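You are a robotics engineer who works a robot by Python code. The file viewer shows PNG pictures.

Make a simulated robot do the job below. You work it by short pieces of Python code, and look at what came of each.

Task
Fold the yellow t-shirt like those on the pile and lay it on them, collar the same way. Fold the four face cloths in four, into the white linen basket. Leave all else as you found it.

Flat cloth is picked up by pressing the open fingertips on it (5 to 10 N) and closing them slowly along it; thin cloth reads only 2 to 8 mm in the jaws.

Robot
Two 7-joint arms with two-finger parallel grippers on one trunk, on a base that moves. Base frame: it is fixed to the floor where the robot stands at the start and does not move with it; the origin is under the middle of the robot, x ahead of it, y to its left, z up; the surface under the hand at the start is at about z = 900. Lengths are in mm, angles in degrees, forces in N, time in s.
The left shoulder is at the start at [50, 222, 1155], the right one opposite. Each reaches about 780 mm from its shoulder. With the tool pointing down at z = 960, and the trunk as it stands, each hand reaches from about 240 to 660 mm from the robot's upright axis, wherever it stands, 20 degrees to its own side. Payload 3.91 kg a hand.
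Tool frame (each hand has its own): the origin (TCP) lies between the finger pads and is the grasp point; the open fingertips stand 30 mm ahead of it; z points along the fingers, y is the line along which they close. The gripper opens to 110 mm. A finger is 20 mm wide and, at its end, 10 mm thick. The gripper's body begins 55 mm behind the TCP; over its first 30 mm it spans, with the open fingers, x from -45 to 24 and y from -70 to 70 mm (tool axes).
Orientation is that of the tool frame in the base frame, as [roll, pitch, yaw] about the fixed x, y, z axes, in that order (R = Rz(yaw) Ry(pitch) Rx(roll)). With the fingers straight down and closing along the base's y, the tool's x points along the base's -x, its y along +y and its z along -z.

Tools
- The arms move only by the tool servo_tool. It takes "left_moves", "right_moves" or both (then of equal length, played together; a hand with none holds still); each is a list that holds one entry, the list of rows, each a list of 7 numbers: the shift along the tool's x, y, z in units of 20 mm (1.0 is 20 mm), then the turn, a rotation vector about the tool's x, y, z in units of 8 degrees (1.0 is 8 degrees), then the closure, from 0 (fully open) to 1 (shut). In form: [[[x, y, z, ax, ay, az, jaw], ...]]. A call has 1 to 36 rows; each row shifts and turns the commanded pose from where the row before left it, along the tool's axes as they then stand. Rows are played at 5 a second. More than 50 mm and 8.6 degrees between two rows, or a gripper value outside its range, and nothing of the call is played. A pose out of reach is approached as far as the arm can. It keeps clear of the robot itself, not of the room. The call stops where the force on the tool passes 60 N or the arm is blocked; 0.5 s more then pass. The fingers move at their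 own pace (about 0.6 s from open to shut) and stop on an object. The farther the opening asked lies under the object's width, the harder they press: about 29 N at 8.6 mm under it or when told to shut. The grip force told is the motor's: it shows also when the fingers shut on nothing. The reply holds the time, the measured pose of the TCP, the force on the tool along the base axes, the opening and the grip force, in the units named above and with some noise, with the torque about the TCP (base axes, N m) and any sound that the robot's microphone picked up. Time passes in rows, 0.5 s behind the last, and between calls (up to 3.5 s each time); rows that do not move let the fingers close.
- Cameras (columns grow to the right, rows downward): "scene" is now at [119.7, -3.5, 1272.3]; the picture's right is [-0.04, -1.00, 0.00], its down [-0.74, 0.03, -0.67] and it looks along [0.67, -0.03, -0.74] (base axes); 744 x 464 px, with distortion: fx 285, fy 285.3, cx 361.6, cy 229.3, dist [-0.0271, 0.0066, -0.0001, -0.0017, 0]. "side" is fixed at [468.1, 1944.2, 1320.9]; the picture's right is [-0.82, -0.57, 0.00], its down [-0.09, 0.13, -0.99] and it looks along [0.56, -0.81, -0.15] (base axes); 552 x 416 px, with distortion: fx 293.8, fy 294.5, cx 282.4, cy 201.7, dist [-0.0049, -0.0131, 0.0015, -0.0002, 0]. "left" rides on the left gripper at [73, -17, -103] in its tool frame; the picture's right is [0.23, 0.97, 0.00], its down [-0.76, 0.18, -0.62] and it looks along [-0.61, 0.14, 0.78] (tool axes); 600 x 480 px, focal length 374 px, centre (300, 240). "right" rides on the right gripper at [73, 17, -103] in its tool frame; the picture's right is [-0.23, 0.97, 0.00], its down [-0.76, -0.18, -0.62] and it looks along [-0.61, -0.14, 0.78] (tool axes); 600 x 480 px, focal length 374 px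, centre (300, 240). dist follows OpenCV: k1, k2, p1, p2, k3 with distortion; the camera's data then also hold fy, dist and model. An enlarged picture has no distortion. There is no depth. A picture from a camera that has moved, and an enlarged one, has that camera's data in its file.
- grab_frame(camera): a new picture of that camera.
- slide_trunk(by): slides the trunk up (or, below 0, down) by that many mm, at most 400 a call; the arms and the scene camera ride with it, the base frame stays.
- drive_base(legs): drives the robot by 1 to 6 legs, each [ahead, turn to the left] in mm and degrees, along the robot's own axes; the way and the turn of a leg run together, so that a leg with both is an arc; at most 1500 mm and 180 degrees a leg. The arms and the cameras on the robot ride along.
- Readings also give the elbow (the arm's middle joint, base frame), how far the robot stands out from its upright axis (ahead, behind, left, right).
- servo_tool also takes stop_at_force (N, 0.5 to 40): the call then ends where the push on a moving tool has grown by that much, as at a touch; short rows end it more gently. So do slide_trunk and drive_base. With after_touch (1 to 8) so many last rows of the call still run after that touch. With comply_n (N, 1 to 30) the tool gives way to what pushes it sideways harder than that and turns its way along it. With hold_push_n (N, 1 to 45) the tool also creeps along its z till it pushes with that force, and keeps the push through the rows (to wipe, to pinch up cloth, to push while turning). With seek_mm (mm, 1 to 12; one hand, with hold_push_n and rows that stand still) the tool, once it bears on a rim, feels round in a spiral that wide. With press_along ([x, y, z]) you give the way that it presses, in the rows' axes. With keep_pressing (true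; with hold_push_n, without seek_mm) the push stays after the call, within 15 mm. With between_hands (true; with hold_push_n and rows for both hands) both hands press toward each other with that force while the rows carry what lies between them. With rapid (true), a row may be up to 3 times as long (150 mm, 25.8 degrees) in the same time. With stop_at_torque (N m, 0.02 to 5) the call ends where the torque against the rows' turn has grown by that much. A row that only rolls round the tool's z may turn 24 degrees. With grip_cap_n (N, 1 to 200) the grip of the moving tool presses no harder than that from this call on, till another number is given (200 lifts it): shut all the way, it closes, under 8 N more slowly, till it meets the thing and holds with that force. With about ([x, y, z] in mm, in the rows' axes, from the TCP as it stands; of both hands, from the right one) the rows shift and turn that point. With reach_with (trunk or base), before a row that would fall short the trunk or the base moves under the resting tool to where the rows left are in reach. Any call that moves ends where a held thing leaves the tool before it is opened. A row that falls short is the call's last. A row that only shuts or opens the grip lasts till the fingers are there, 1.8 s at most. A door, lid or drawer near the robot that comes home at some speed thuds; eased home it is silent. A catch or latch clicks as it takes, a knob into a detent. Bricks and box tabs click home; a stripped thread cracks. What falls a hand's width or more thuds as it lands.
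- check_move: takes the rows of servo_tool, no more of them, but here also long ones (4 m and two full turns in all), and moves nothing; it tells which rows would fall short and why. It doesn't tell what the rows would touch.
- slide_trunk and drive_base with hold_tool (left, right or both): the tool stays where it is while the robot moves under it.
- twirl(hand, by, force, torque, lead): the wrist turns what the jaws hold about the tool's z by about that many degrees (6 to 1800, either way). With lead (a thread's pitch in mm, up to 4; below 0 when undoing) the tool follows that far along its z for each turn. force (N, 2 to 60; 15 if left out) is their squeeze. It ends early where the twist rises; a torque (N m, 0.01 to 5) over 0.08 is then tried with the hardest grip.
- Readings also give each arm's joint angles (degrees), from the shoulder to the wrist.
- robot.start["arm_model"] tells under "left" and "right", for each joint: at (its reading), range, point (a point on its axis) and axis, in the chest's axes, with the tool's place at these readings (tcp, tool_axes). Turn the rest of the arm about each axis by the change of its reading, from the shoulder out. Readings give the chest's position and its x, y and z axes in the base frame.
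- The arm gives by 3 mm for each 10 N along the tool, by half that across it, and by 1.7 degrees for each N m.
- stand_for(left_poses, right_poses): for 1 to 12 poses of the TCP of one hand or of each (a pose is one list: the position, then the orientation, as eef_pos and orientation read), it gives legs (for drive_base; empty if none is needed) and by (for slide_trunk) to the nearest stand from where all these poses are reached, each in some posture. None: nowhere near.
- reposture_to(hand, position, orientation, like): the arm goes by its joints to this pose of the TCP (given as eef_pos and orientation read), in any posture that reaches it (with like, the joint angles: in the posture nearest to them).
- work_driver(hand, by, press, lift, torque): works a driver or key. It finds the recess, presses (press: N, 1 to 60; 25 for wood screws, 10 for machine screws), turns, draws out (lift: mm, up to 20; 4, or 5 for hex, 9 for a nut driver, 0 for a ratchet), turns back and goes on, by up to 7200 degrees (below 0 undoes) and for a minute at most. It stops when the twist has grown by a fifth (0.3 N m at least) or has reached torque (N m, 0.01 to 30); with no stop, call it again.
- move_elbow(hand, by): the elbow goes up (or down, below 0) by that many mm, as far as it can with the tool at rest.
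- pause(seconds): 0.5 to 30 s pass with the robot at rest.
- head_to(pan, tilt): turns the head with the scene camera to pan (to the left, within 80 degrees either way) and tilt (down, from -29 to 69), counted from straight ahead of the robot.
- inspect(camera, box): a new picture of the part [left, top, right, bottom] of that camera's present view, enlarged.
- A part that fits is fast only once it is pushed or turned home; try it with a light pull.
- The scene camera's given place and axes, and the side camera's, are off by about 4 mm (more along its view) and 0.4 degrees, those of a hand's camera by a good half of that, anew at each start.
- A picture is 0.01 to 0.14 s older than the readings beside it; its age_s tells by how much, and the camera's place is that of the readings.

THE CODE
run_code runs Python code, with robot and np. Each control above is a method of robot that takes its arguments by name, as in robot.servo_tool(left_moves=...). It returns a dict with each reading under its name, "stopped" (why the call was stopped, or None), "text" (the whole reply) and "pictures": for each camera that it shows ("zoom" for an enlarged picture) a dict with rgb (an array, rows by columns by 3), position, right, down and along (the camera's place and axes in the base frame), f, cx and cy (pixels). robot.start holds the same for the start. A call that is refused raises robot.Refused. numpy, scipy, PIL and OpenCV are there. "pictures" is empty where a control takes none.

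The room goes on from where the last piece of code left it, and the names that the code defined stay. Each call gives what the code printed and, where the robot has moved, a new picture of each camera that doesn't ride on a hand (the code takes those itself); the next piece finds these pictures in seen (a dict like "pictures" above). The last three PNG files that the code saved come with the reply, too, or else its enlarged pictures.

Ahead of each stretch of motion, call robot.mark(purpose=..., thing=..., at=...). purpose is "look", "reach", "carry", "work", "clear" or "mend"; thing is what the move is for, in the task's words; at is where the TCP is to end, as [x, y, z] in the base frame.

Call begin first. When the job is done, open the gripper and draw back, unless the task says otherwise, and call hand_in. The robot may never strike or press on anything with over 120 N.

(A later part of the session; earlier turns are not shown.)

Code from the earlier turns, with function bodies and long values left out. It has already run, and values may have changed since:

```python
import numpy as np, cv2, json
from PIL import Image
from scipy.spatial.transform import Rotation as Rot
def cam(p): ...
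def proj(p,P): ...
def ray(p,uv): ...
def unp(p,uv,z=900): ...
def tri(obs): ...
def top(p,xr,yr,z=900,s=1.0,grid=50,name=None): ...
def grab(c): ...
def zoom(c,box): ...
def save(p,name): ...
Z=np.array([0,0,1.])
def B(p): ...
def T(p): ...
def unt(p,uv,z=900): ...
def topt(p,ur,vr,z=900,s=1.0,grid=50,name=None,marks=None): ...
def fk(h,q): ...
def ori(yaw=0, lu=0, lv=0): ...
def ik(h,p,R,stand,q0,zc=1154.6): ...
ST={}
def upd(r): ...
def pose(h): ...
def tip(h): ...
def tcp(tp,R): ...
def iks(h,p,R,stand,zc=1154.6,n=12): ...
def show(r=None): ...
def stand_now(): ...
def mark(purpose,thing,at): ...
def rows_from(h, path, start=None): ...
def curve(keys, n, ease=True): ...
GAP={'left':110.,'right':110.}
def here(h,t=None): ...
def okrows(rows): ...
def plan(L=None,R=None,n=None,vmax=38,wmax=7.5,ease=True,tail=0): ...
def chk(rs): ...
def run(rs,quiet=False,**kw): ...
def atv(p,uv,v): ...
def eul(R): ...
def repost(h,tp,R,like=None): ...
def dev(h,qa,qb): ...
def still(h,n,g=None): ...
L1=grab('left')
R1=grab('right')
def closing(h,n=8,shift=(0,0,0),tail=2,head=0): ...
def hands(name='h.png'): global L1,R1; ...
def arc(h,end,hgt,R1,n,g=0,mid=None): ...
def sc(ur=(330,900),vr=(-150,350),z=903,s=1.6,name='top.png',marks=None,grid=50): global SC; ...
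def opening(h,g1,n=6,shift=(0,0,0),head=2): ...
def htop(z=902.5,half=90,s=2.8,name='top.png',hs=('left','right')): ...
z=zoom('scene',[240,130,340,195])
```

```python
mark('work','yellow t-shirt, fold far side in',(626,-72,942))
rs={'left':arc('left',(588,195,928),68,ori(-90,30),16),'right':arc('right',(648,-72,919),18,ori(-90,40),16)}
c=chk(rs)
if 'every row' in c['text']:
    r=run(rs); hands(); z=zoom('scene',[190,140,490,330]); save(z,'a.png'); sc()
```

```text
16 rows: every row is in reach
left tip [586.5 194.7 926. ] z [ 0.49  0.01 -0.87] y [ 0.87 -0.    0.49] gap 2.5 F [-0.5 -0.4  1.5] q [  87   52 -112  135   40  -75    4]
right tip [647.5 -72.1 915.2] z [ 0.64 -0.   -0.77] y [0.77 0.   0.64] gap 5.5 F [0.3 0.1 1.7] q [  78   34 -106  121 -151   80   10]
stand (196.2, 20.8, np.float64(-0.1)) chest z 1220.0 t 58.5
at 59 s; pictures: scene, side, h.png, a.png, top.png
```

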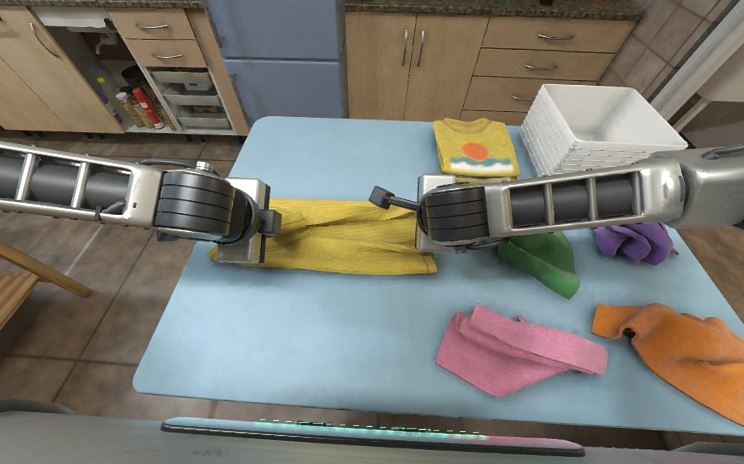

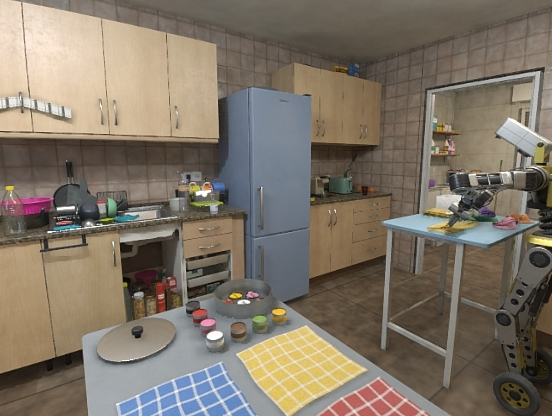

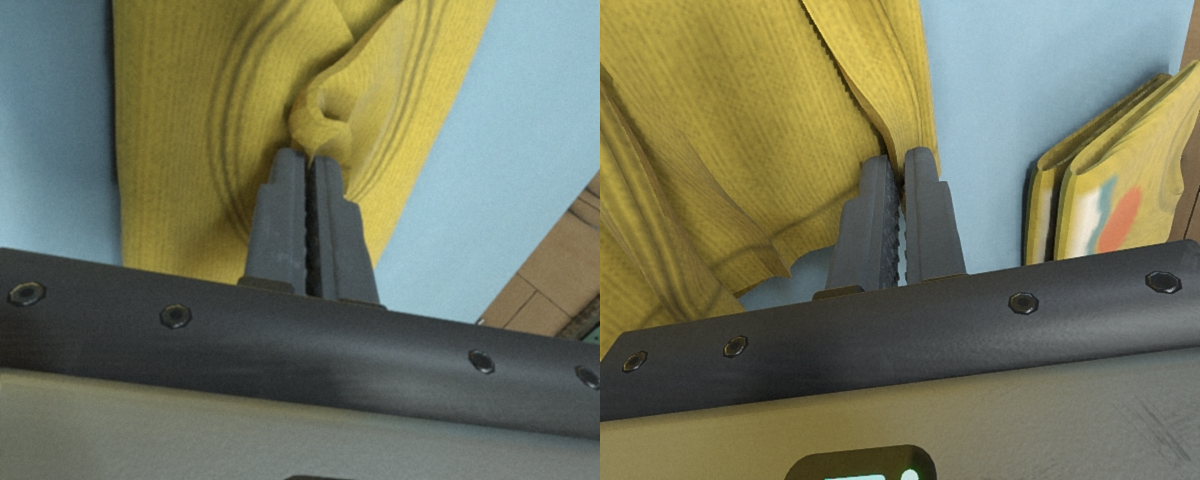

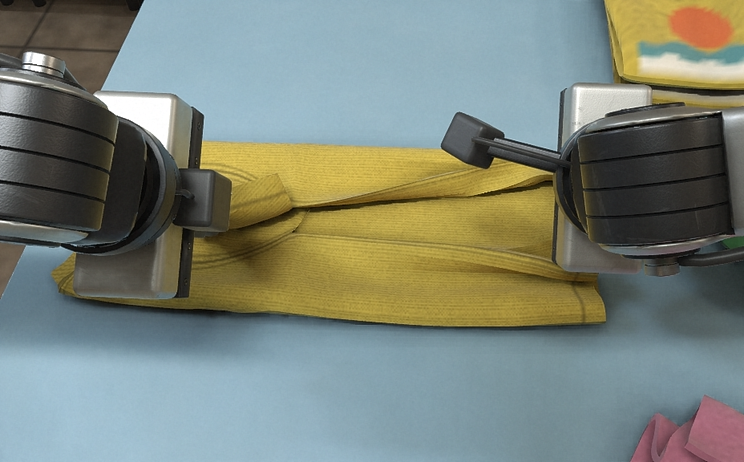

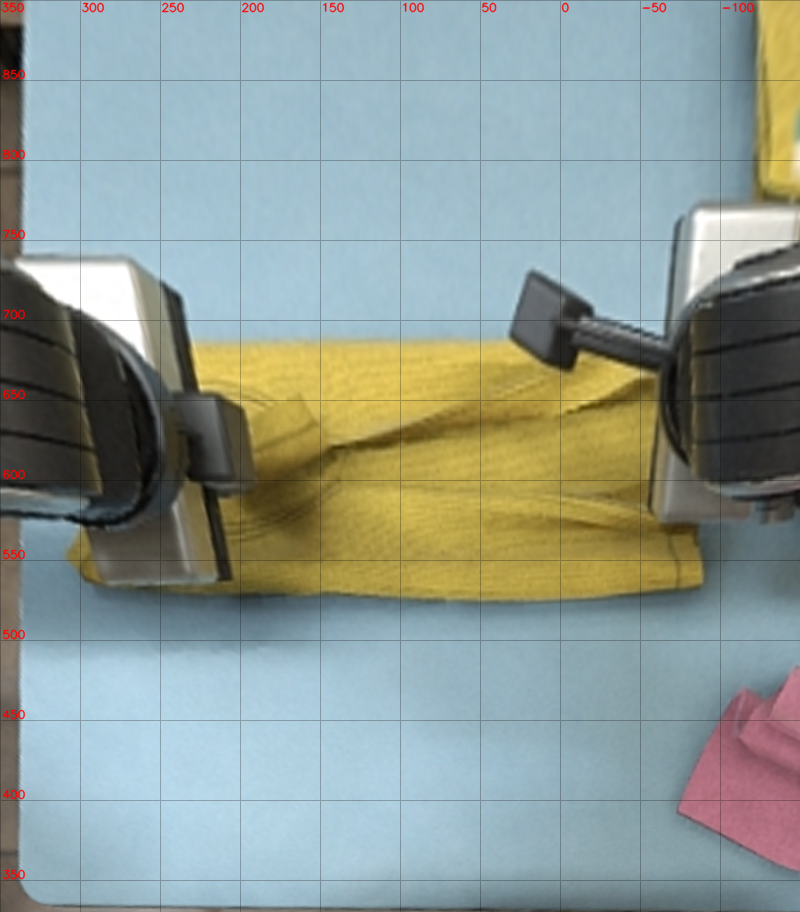

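```python
mark('clear','yellow t-shirt',(590,-72,1010))
rs=plan(L=[((581,195,925),ori(-90,30),0,1),((578,195,926),ori(-90,28),14,2),((545,195,926),ori(-90,15),16,4.5),((535,200,985),ori(-90,0),28,7)],
        R=[((642,-72,918),ori(-90,40),0,1),((639,-72,920),ori(-90,40),14,2),((610,-72,919),ori(-90,30),16,4.5),((595,-72,985),ori(-90,5),28,7)],n=12,ease=False)
c=chk(rs)
if 'every row' in c['text']:
    r=run(rs); hands(); z=zoom('scene',[190,140,490,330]); save(z,'a.png'); sc()
```

```text
12 rows: every row is in reach
left tip [535.6 200.5 984.8] z [-0.01 -0.01 -1.  ] y [ 1.    0.   -0.01] gap 28.5 F [-0.5  0.5 -0.4] q [  99   53 -103  127   91  -82  -17]
right tip [595.5 -71.2 985.7] z [ 0.09 -0.   -1.  ] y [ 1.   -0.    0.09] gap 28.0 F [ 0.  -1.4  0.5] q [ 89  34 -92 112 -96  87 -11]
stand (196.2, 20.8, np.float64(-0.1)) chest z 1219.7 t 61.8
at 62 s; pictures: scene, side, h.png, a.png, top.png
```

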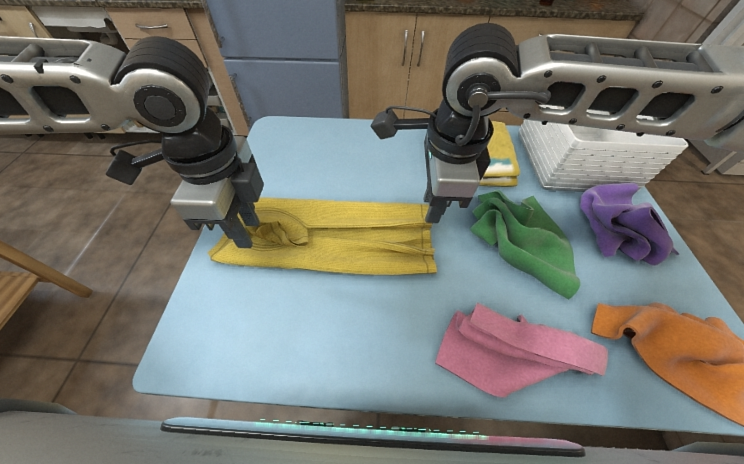

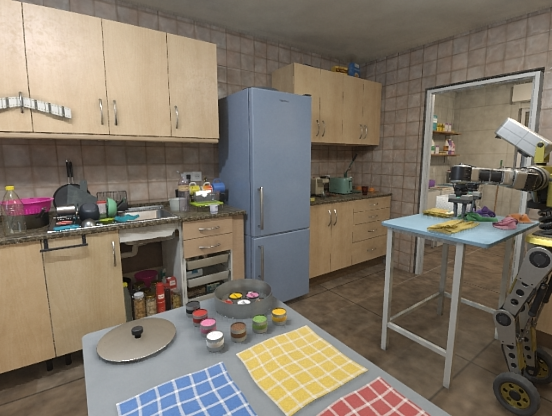

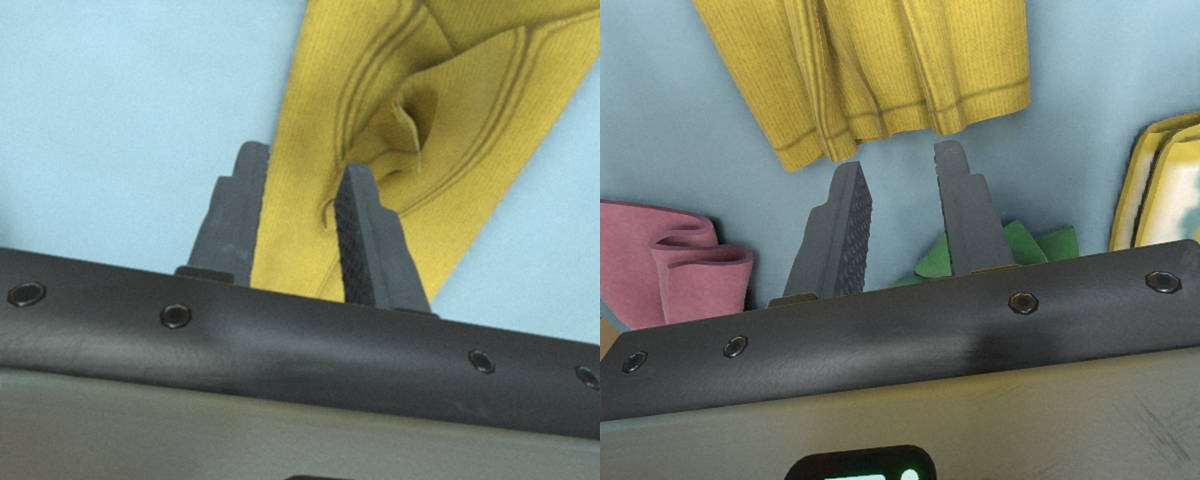

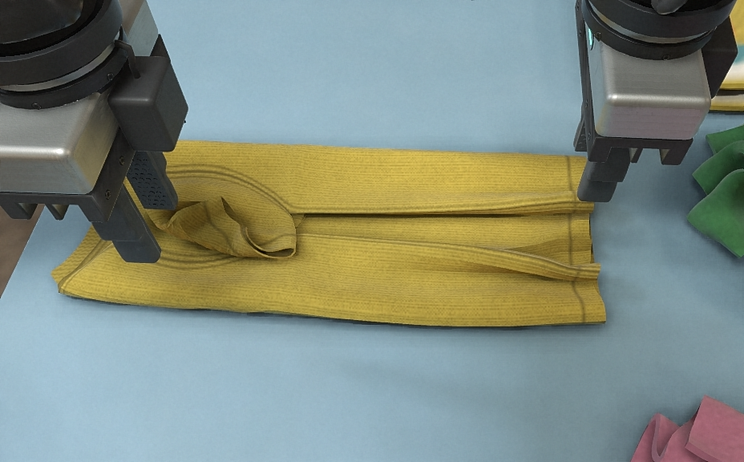

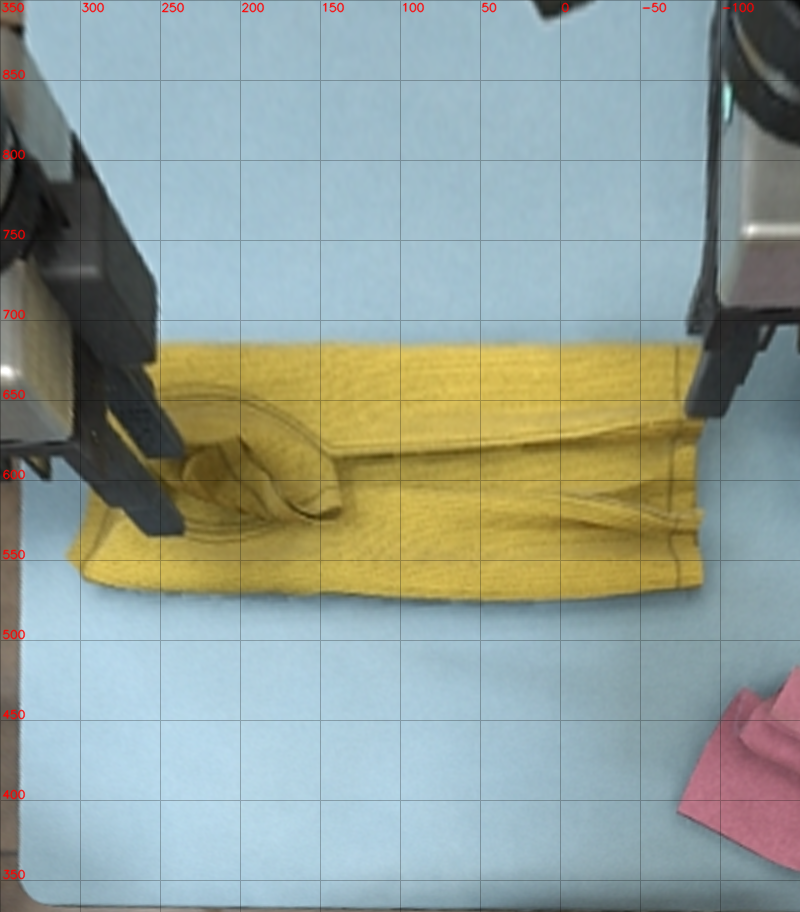

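```python
zl=zoom('left',[300,30,500,190]); save(zl,'a.png')
zc_=zoom('scene',[225,195,325,260]); save(zc_,'b.png')
b=topt(R1,(480,720),(-130,60),z=906,s=3,grid=25,name='c.png')
```

```text
at 62 s; pictures: a.png, b.png, c.png
```

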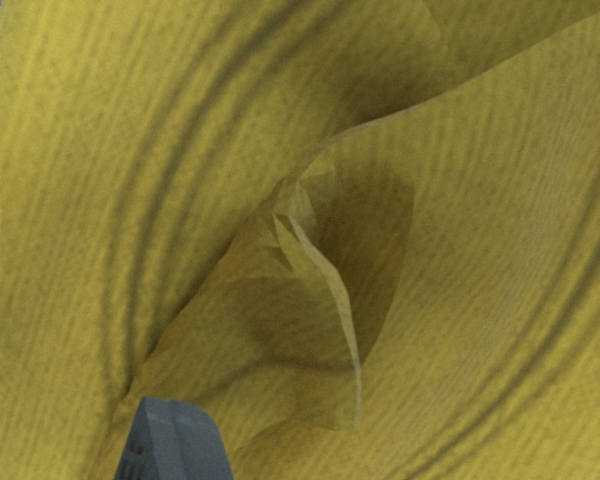

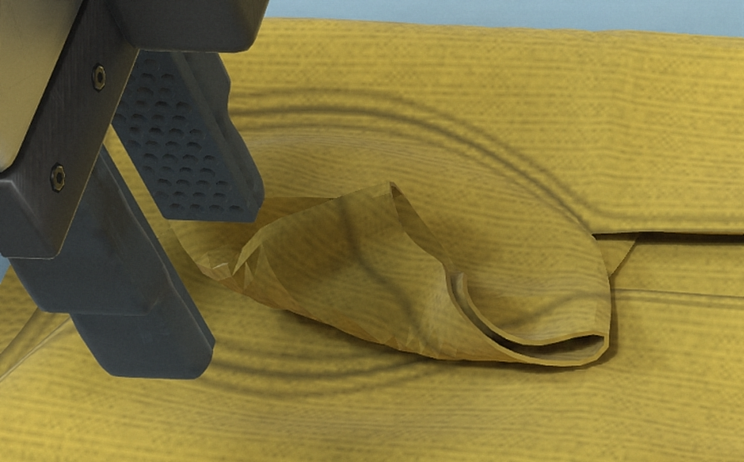

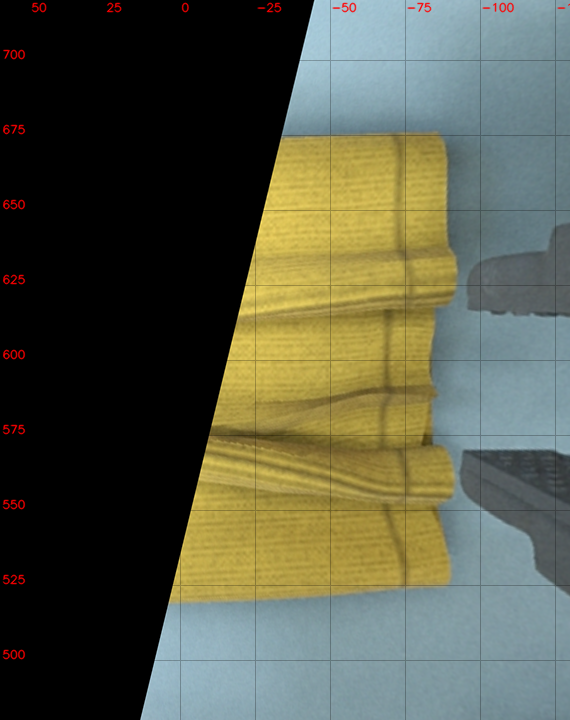

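```python
for a,b in [((356,428),(388,184)),((358,368),(340,197)),((291,214),(240,262))]:
    X,e=tri([(zl,a),(zc_,b)]); print(T(X),e)
def virt(keysL,keysR,n=24):
    # check only
    rs=plan(L=keysL,R=keysR,n=n,ease=False); r=robot.check_move(**{h+'_moves':[v] for h,v in rs.items()}); return r['text']
for yl,ll,lr in [(0,-10,10),(0,-15,15),(-180,-10,10),(-180,0,0),(0,-5,20)]:
    L=[((655,60,1000),ori(-90+(yl+90)*0.6,ll),50,1),((655,-55,925),ori(yl,ll),50,2),((655,-55,903),ori(yl,ll),50,2.3),((655,110,1070),ori(yl,ll),50,3.5),((655,270,925),ori(yl,ll),50,5)]
    R=[((540,-80,990),ori(-40,lr),50,1),((540,-55,925),ori(0,lr),50,2),((540,-55,903),ori(0,lr),50,2.3),((540,110,1070),ori(0,lr),50,3.5),((540,270,925),ori(0,lr),50,5)]
    print(yl,ll,lr,virt(L,R,30))
```

```text
[606.5 190.5 929.8] [0.4, 0.4]
[601.9 201.7 929.4] [0.5, 0.5]
[581.7 223.2 926.3] [1.9, 1.9]
0 -10 10 right hand would fall short: row 28, 29, 30 (row 28: joint 2 at its end (1 is at the shoulder); short by 26.0 mm and 0.0 degrees; no clear posture reaches the last pose from here; with reach_with the robot looks for a place from which the rows are in reach)
0 -15 15 right hand would fall short: row 28, 29, 30 (row 28: joint 2 at its end (1 is at the shoulder); short by 27.0 mm and 0.0 degrees; no clear posture reaches the last pose from here; with reach_with the robot looks for a place from which the rows are in reach)
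-180 -10 10 right hand would fall short: row 28, 29, 30 (row 28: joint 2 at its end (1 is at the shoulder); short by 26.0 mm and 0.0 degrees; no clear posture reaches the last pose from here; with reach_with the robot looks for a place from which the rows are in reach)
-180 0 0 right hand would fall short: row 28, 29, 30 (row 28: joint 2 at its end (1 is at the shoulder); short by 29.0 mm and 0.0 degrees; no clear posture reaches the last pose from here; with reach_with the robot looks for a place from which the rows are in reach)
0 -5 20 right hand would fall short: row 28, 29, 30 (row 28: joint 2 at its end (1 is at the shoulder); short by 30.0 mm and 0.0 degrees; no clear posture reaches the last pose from here; it does with the tool turned by [12.0, -27.0, 7.0] degrees about the base axes; with reach_with the robot looks for a place from which the rows are in reach)
at 62 s; pictures: scene, side
```

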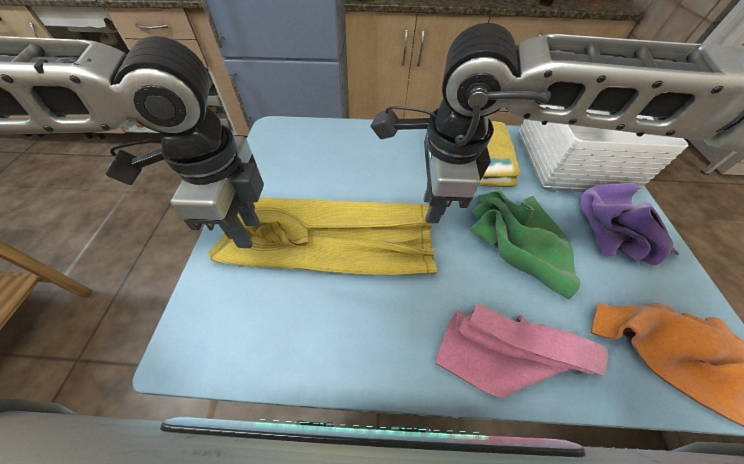

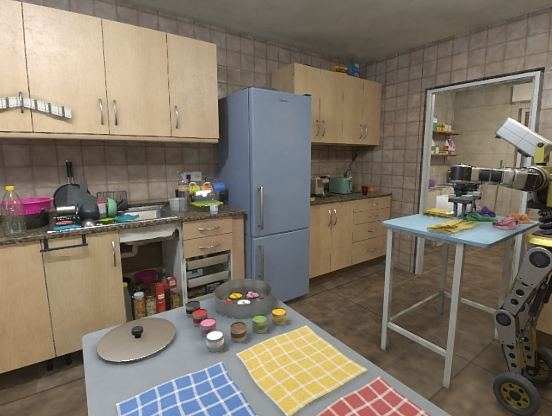

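```python
mark('work','yellow t-shirt, smooth the far sleeve',(520,200,985))
rs=plan(L=[((610,198,965),ori(-90,0),8,3),((630,198,935),ori(-90,0),0,5),((620,198,918),ori(-90,0),0,6.5),((575,198,917),ori(-90,0),0,9.5),((532,198,917),ori(-90,0),0,12.5),((520,198,960),ori(-90,0),0,15)],n=15,ease=False)
c=chk(rs)
if 'every row' in c['text']:
    r=run(rs); hands(); z=zoom('scene',[190,140,490,330]); save(z,'a.png'); sc()
```

```text
15 rows: every row is in reach
left tip [519.4 198.2 959.2] z [ 0.01  0.   -1.  ] y [1.   0.   0.01] gap 0.0 F [-0.   0.6  0.7] q [  95   53 -105  131   85  -80  -12]
right tip [595.5 -71.2 985.3] z [ 0.09 -0.   -1.  ] y [ 1.   -0.    0.09] gap 28.0 F [ 0.6 -1.1  0.8] q [ 89  34 -92 112 -97  87 -11]
stand (196.2, 20.8, np.float64(-0.1)) chest z 1220.0 t 65.4
at 65 s; pictures: scene, side, h.png, a.png, top.png
```

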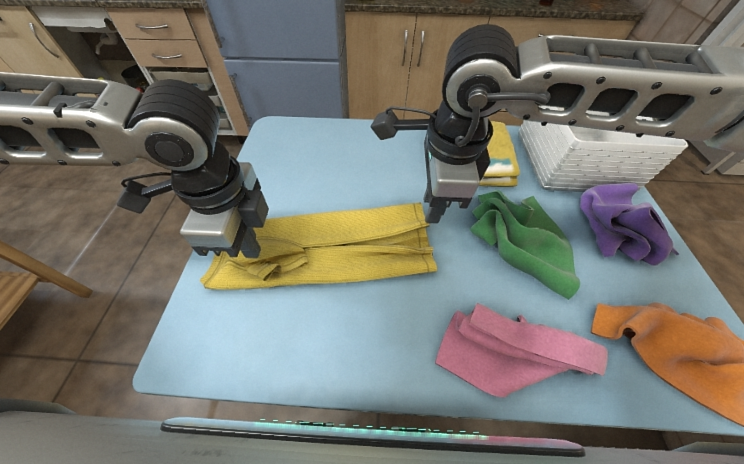

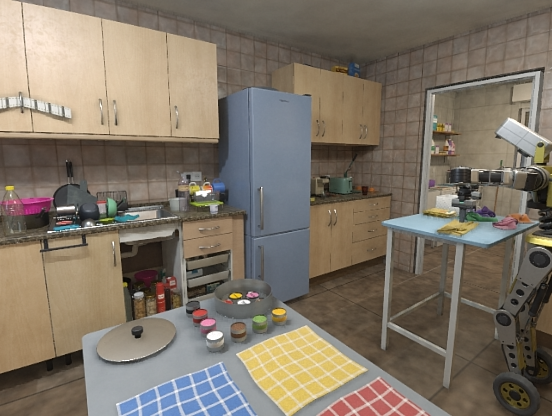

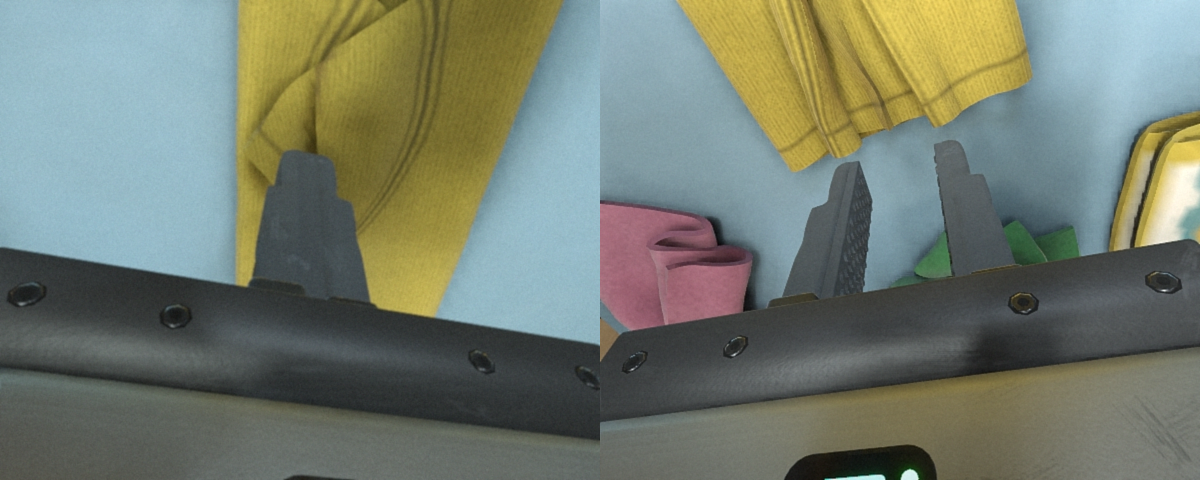

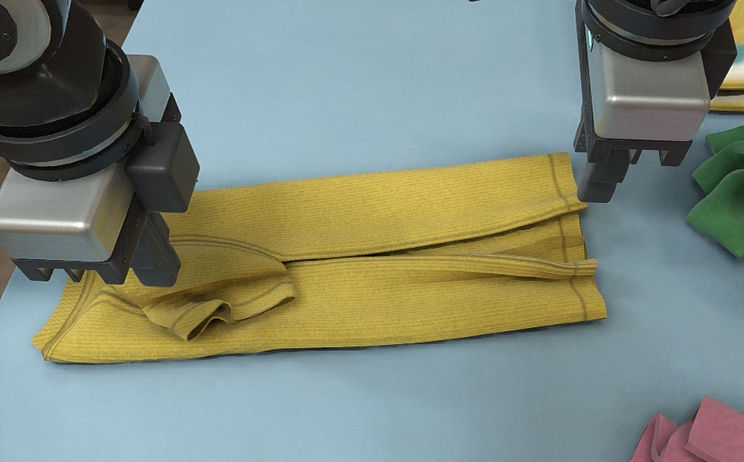

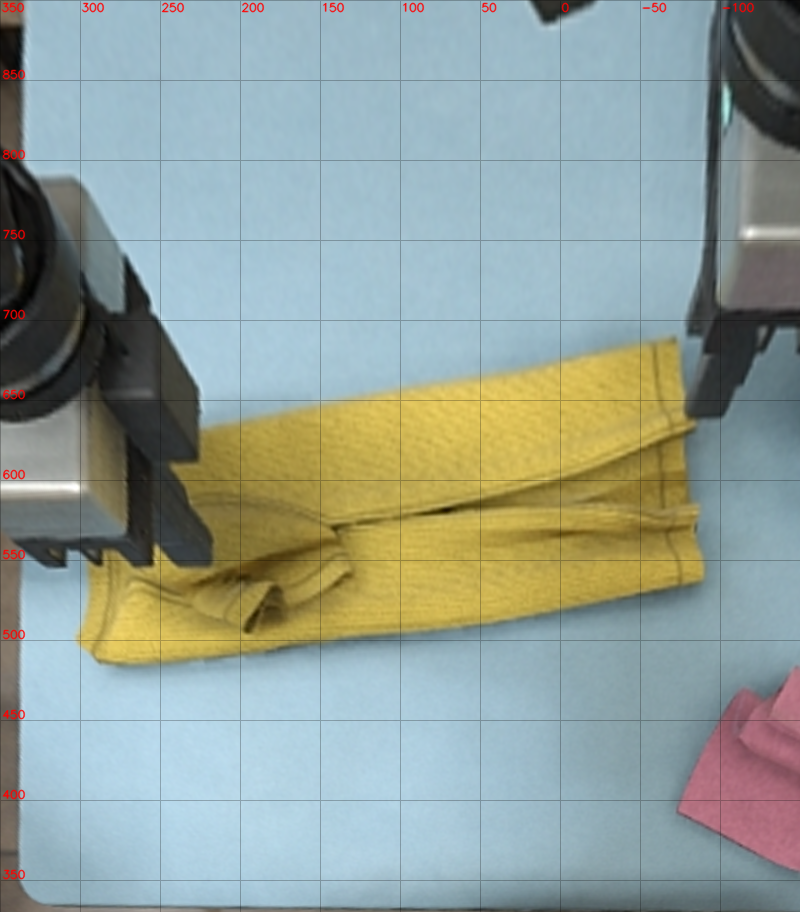

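```python
hn,hf=unt(R1,[(189,171),(431,80)],906); print(hn,hf)
a=topt(L1,(430,680),(100,340),z=908,s=2.5,grid=25); b=topt(R1,(470,720),(-130,60),z=906,s=2.5,grid=25)
Image.fromarray(np.hstack([a,b])).save('top.png')
w=(hf-hn); W=np.linalg.norm(w); w/=W; e=np.array([-w[1],w[0],0]); yaw=np.degrees(np.arctan2(w[1],w[0])); print(W,e,yaw)
def oriw(yaw,lw=0,le=0):
    # yaw, then lean along the hand's own ahead (lw) and left (le) directions
    return Rot.from_euler('z',yaw,degrees=True).as_matrix()@ori(0,lw,le)
pL=hf-w*18+e*33; pR=hn+w*18+e*33; print(pL,pR)
def at(p,z): return (p[0],p[1],z)
L=[((600,100,990),ori(-45,0),30,1),(at(pL,960),oriw(yaw,-10),44,2),(at(pL,922),oriw(yaw,-10),44,2.4)]
R=[((560,-80,990),ori(-40,8),36,1),(at(pR,960),oriw(yaw,10),44,2),(at(pR,922),oriw(yaw,10),44,2.4)]
rs=plan(L=L,R=R); c=chk(rs)
for hd in (15,20,25,30):
    for h,p,l in (('left',pL+e*330,-10),('right',pR+e*330,10),('left',pL+e*170+Z*160,-10),('right',pR+e*170+Z*160,10)):
        Rm=oriw(yaw,l,-15); q,er,a=ik(h,tcp(p+Z*20,Rm),Rm,(196,21,hd),ST[h+'_joint angles'],1219); print(hd,h,np.round(q),round(er,1))
```

```text
[527.2 -89.4 906. ] [676.8 -73.2 906. ]
150.4745825712767 [-0.10765938  0.99418784  0.        ] 6.180406484119627
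[655.35185942 -42.32967014 906.        ] [541.54262161 -54.65393252 906.        ]
21 rows: every row is in reach
15 left [  86.   35. -100.   77.  108.  -78.   31.] 0.0
15 right [  74.  -20.  -90.   70. -114.  100.  -83.] 18.0
15 left [102.  14. -94.  74. 119. -87.  51.] 0.0
15 right [101.   3. -86. 103. -83. 110. -72.] 0.0
20 left [ 85.  26. -98.  71. 107. -80.  28.] 0.0
20 right [  75.  -20.  -90.   66. -113.  103.  -81.] 5.2
20 left [101.   6. -92.  67. 118. -89.  47.] 0.0
20 right [101.   9. -85. 107. -81. 111. -68.] 0.0
25 left [ 84.  17. -97.  63. 107. -82.  24.] 0.0
25 right [  85.  -17. -101.   68.  -97.   96.  -76.] 0.0
25 left [100.  -2. -90.  59. 117. -92.  43.] 0.0
25 right [101.  14. -85. 111. -80. 111. -64.] 0.0
30 left [ 83.   8. -95.  54. 106. -85.  20.] 0.0
30 right [  85.  -10. -101.   74.  -96.   96.  -71.] 0.0
30 left [ 99. -11. -89.  50. 115. -94.  39.] 0.0
30 right [100.  20. -85. 115. -78. 112. -60.] 0.0
at 65 s; pictures: scene, side, top.png
```

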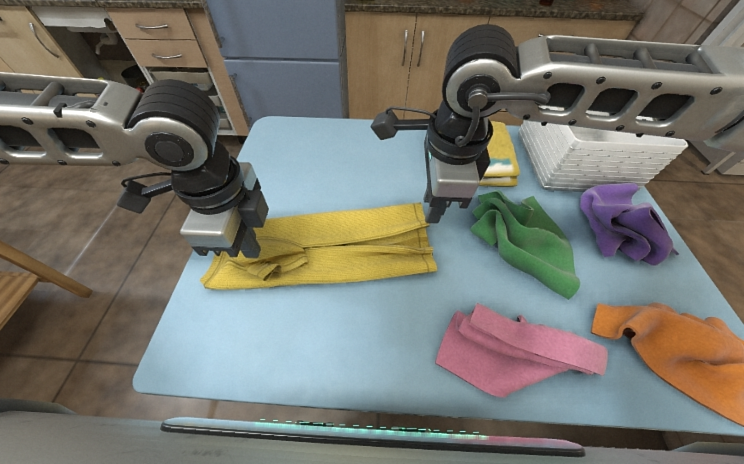

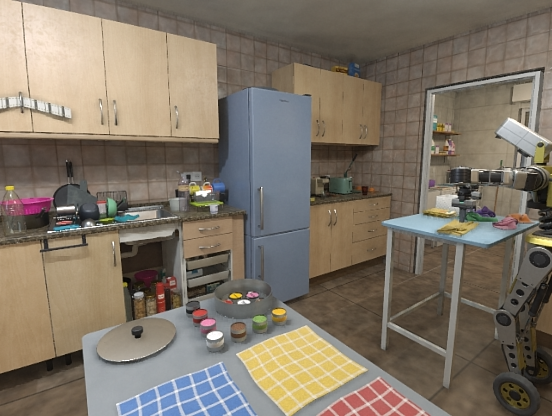

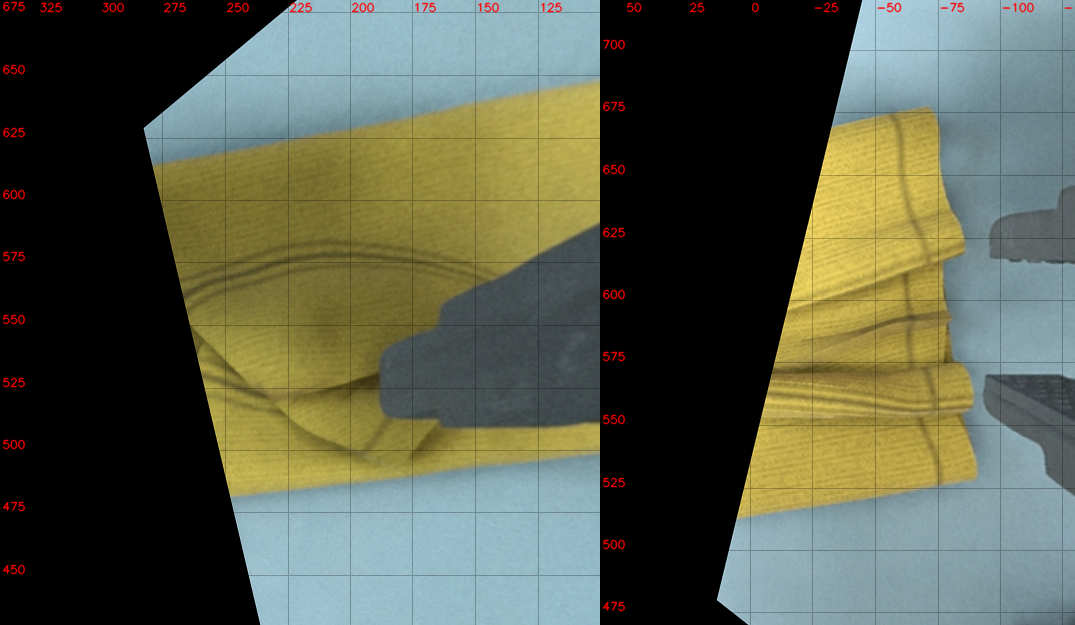

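```python
mark('reach','yellow t-shirt, hem corners',at(pR,952))
r=run(rs); hands(); htop(z=906)
```

```text
left tip [655.  -42.1 921.3] z [-0.17 -0.02 -0.98] y [-0.11  0.99  0.  ] gap 44.2 F [0.3 0.4 0.9] q [  86   -5 -102   55  103  -82   65]
right tip [541. -55. 922.] z [ 0.17  0.02 -0.99] y [-0.11  0.99 -0.  ] gap 43.0 F [ 0.3 -1.3  1.1] q [  86   32 -103  124 -112   79  -90]
stand (196.2, 20.8, np.float64(-0.1)) chest z 1220.7 t 70.0
at 70 s; pictures: scene, side, h.png, top.png
```

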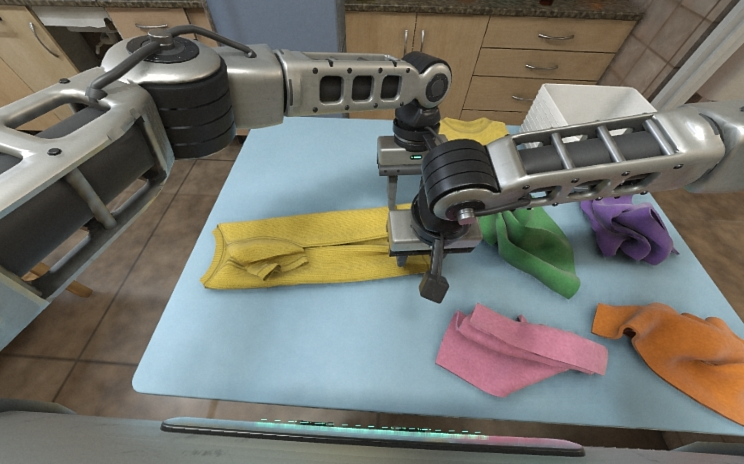

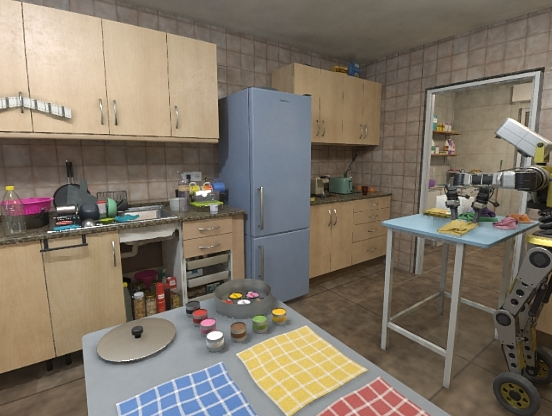

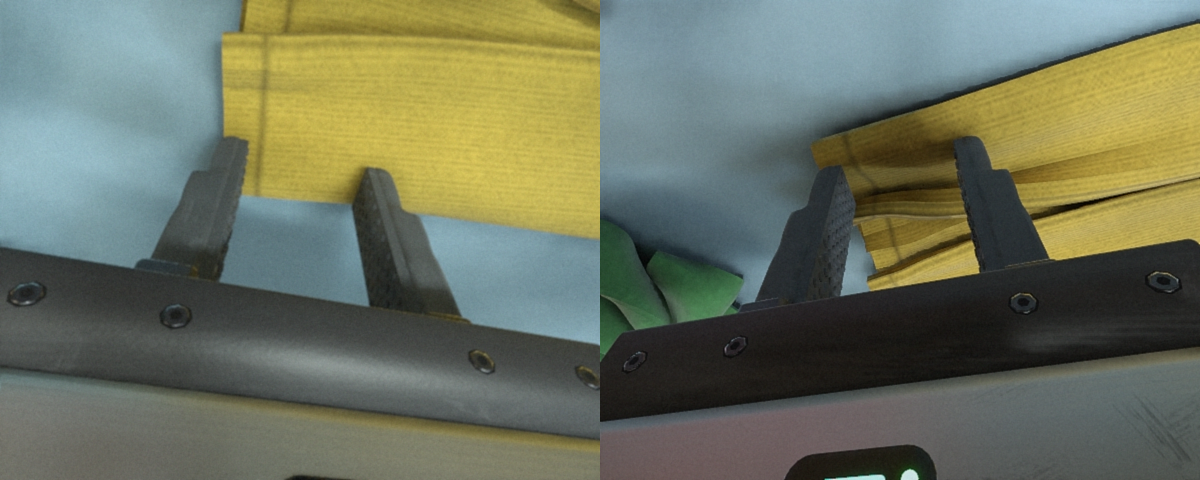

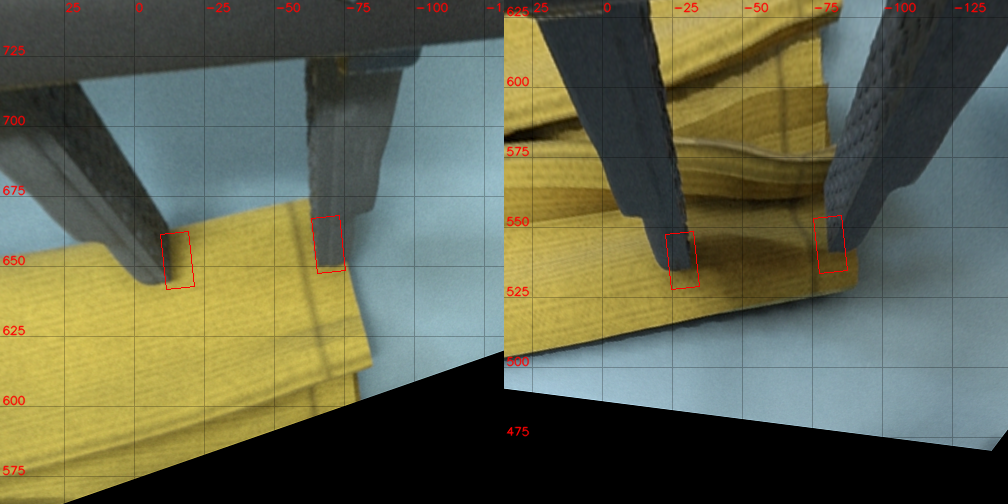

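```python
mark('work','yellow t-shirt, pinch the hem',at(pR+e*18,934))
run(plan(L=[((652,-41,910),oriw(yaw,-10),GAP['left'])],R=[((539,-54,910),oriw(yaw,10),GAP['right'])],n=2),quiet=True)
r=run({'left':closing('left',8,shift=e*16,head=5),'right':closing('right',8,shift=e*16,head=5)},hold_push_n=7)
hands()
```

```text
left tip [649.3 -28.1 905.7] z [-0.17 -0.02 -0.99] y [-0.11  0.99 -0.  ] gap 8.0 F [-0.1 -1.3  6.4] q [  84   -2 -102   60  101  -80   66]
right tip [539.  -38.6 904.5] z [ 0.18  0.02 -0.98] y [-0.1   0.99  0.  ] gap 7.0 F [-0.1 -2.2  7.6] q [  83   28 -104  122 -115   79  -88]
stand (196.2, 20.8, np.float64(-0.1)) chest z 1220.8 t 73.9
at 74 s; pictures: scene, side, h.png
```

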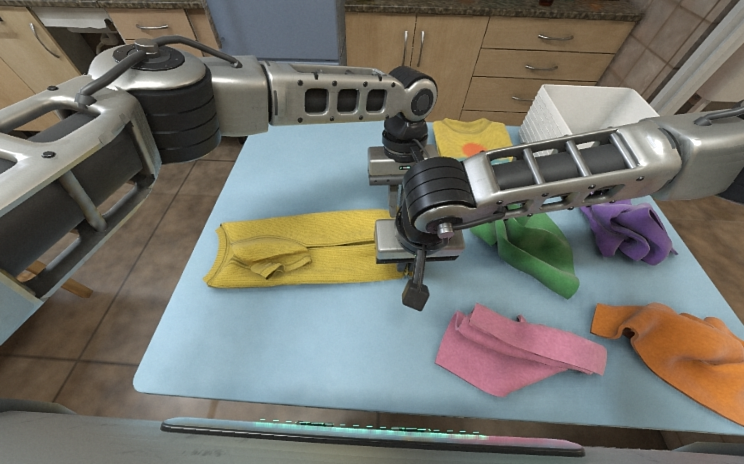

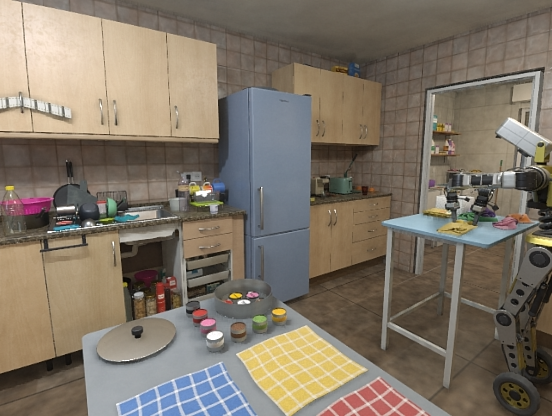

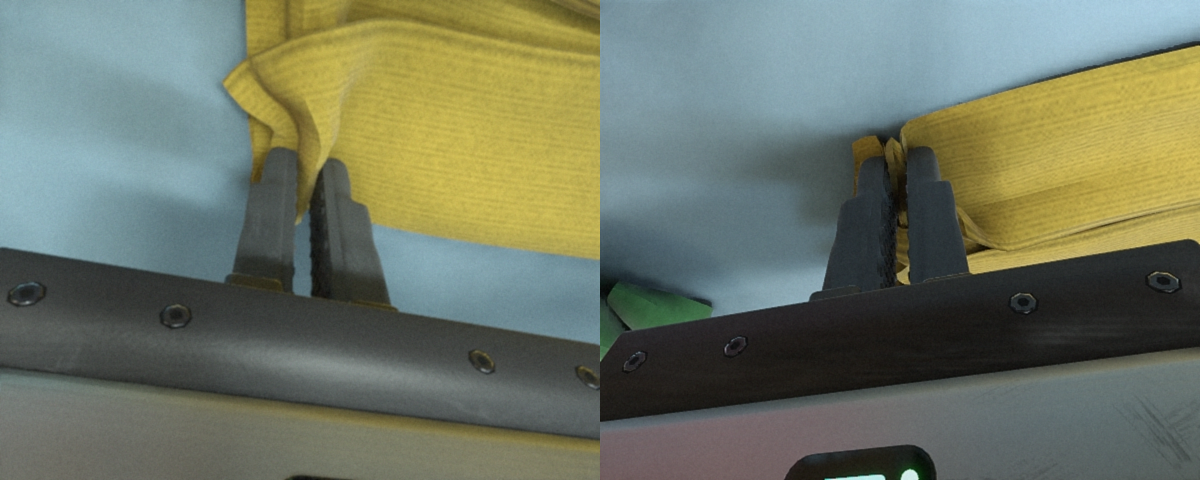

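```python
sc(ur=(400,760),vr=(-120,340),z=906,s=2)
print(unt(SC,[(205,279),(218,230),(216,256)],904))
e2=np.array([-0.14,0.99,0]); y2=8.0
tl,tr=tip('left'),tip('right')
def keys(t0,lw,ks): return [(t0+e2*s+Z*h,oriw(y2,lw,le),0,t) for s,h,le,t in ks]
ks=[(28,46,-3,1),(140,126,-10,3.2)]
rs=plan(L=keys(tl,-10,ks),R=keys(tr,10,ks),n=11); c=chk(rs)
mark('work','yellow t-shirt, fold hem up to the collar',tr+e2*275+Z*50)
if 'every row' in c['text']:
    r=run(rs); hands()
```

```text
[[500.9 293.7 904. ]
 [600.3 307.  904. ]
 [545.1 290.9 904. ]]
11 rows: every row is in reach
left tip [ 629.2  112.1 1028.9] z [-0.15 -0.19 -0.97] y [-0.15  0.97 -0.17] gap 7.8 F [-1.   1.3 -0.9] q [ 96  34 -94  94 108 -84  67]
right tip [ 518.8  101.2 1028.8] z [ 0.19 -0.14 -0.97] y [-0.13  0.98 -0.17] gap 6.5 F [-0.2 -1.8 -0.5] q [ 97  -6 -91  99 -92  99 -84]
stand (196.2, 20.8, np.float64(-0.1)) chest z 1218.8 t 76.6
at 77 s; pictures: scene, side, top.png, h.png
```

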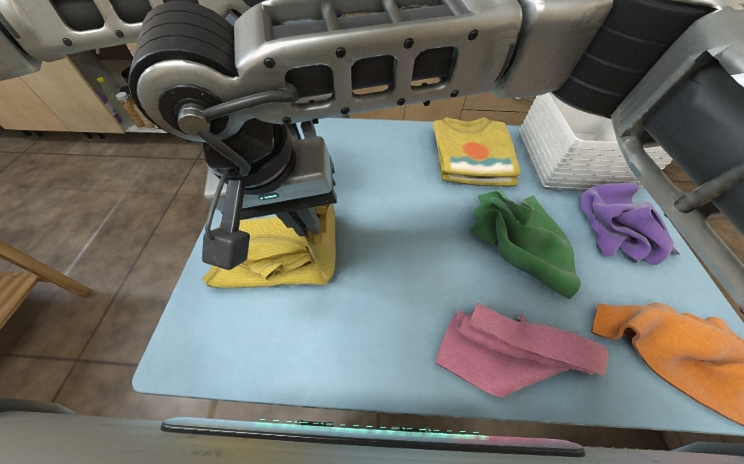

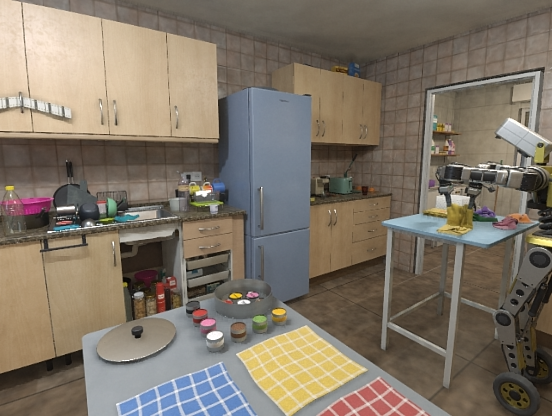

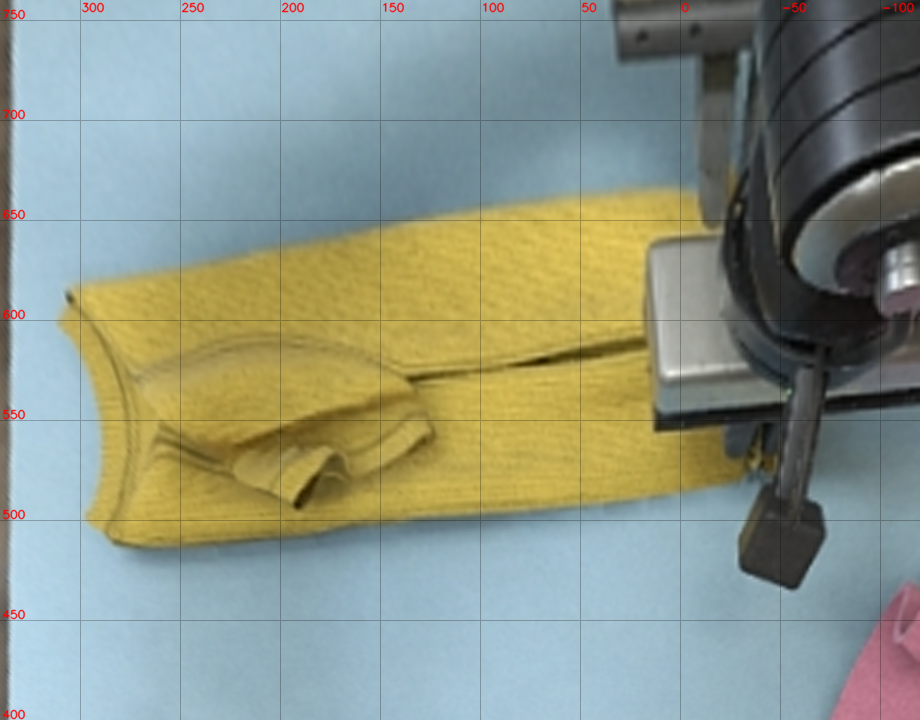

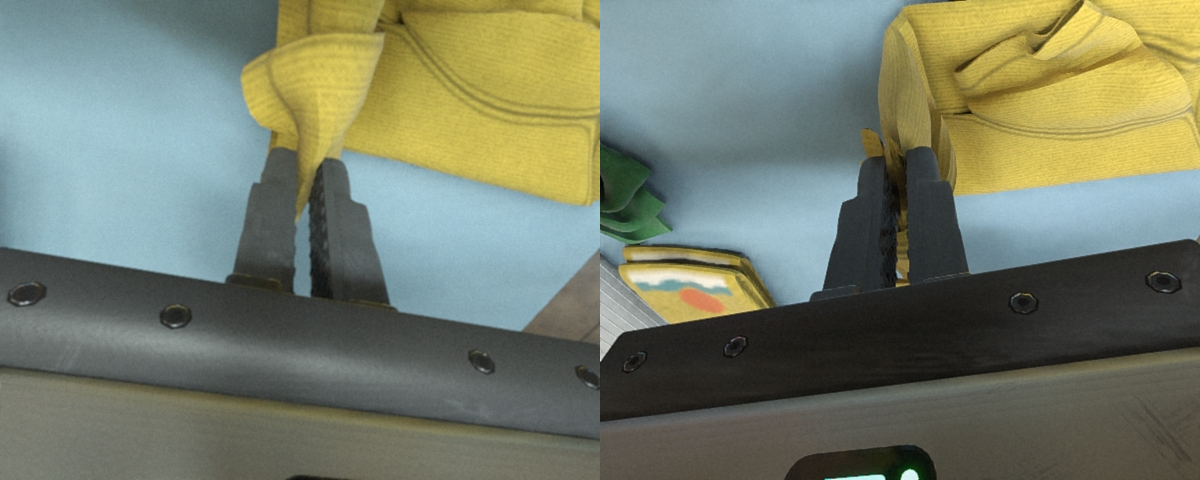

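```python
for hd in (18,22,25):
    for h,t0,l in (('left',tl,-10),('right',tr,10)):
        for s,hh,le in ((140,126,-10),(272,26,-22)):
            Rm=oriw(y2,l,le); q,er,a=ik(h,tcp(t0+e2*s+Z*hh,Rm),Rm,(196,21,hd),ST[h+'_joint angles'],1219); print(hd,h,s,np.round(q),round(er,1))
r=robot.drive_base(legs=[[0,25]],hold_tool='both'); show(r)
ks=[(245,55,-20,2),(272,26,-22,3)]
rs=plan(L=keys(tl,-10,ks),R=keys(tr,10,ks),n=10); c=chk(rs)
```

```text
18 left 140 [ 95.   6. -92.  72. 109. -87.  55.] 0.0
18 left 272 [ 81.  31. -93.  79. 108. -76.  34.] 0.0
18 right 140 [ 97.  12. -91. 115. -89. 101. -68.] 0.0
18 right 272 [  73.  -20.  -90.   70. -113.  112.  -82.] 3.0
22 left 140 [ 95.   0. -92.  66. 109. -88.  52.] 0.0
22 left 272 [ 81.  24. -93.  74. 108. -78.  32.] 0.0
22 right 140 [ 97.  17. -91. 118. -88. 101. -65.] 0.0
22 right 272 [  86.  -18. -103.   72.  -94.  101.  -76.] 0.0
25 left 140 [ 95.  -5. -92.  62. 109. -89.  49.] 0.0
25 left 272 [ 81.  19. -93.  70. 108. -79.  30.] 0.0
25 right 140 [ 97.  20. -91. 121. -88. 101. -63.] 0.0
25 right 272 [  86.  -14. -103.   75.  -94.  101.  -73.] 0.0
STOPPED stopped in leg 1: the robot was blocked (the scanner: something stands in the base's way); the commanded pose is now the measured one
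left tip [ 630.   111.5 1028.4] z [-0.15 -0.19 -0.97] y [-0.15  0.97 -0.17] gap 7.8 F [-0.2  0.2  0.3] q [ 94  12 -92  76 108 -87  58]
right tip [ 519.3  100.1 1027.9] z [ 0.19 -0.14 -0.97] y [-0.13  0.98 -0.17] gap 6.5 F [-1.8 -0.7 -1.1] q [ 96   8 -91 111 -90 100 -72]
stand (194.7, 18.3, np.float64(13.9)) chest z 1219.8 t 81.8
10 rows: right hand would fall short: row 9, 10 (row 9: joint 2, 6 at its end (1 is at the shoulder); short by 8.0 mm and 0.0 degrees; no clear posture reaches the last pose from here; it does with the tool turned by [13.0, 8.0, -2.0] degrees about the base axes; with reach_with the robot looks for a place from which the rows are in reach)
at 82 s; pictures: scene, side
```

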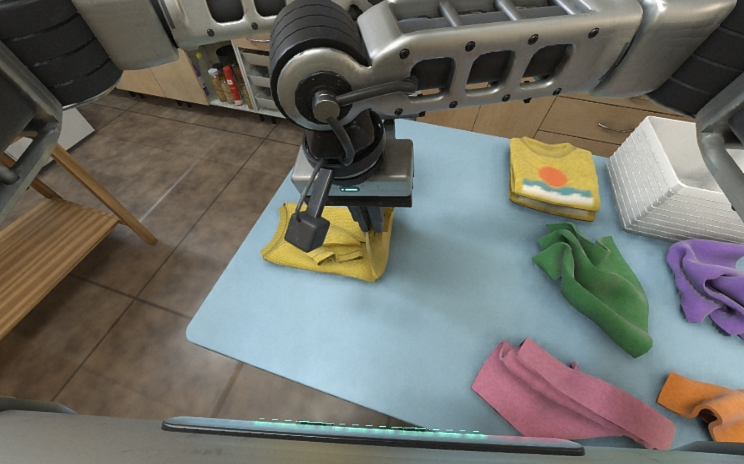

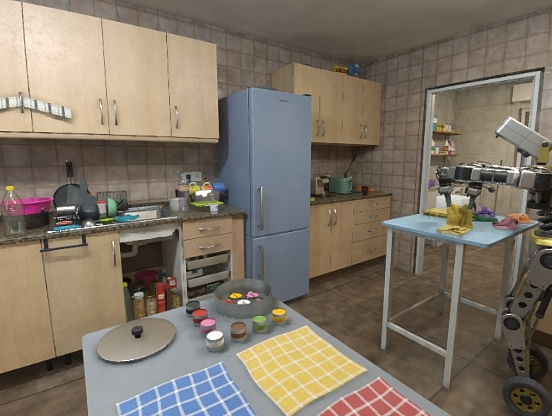

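```python
zs=zoom('side',[470,170,552,300]); save(zs,'b.png')
for le in (-15,-8,0):
  for lr in (10,5):
    ks=[(245,55,le,2),(270,26,le,3)]
    rs=plan(L=keys(tl,-10,ks),R=keys(tr,lr,ks),n=10); print(le,lr,end=' '); c=chk(rs)
sc(ur=(400,760),vr=(-120,340),z=906,s=2)
```

```text
-15 10 10 rows: every row is in reach
-15 5 10 rows: every row is in reach
-8 10 10 rows: every row is in reach
-8 5 10 rows: every row is in reach
0 10 10 rows: every row is in reach
0 5 10 rows: every row is in reach
at 82 s; pictures: scene, side, b.png, top.png
```

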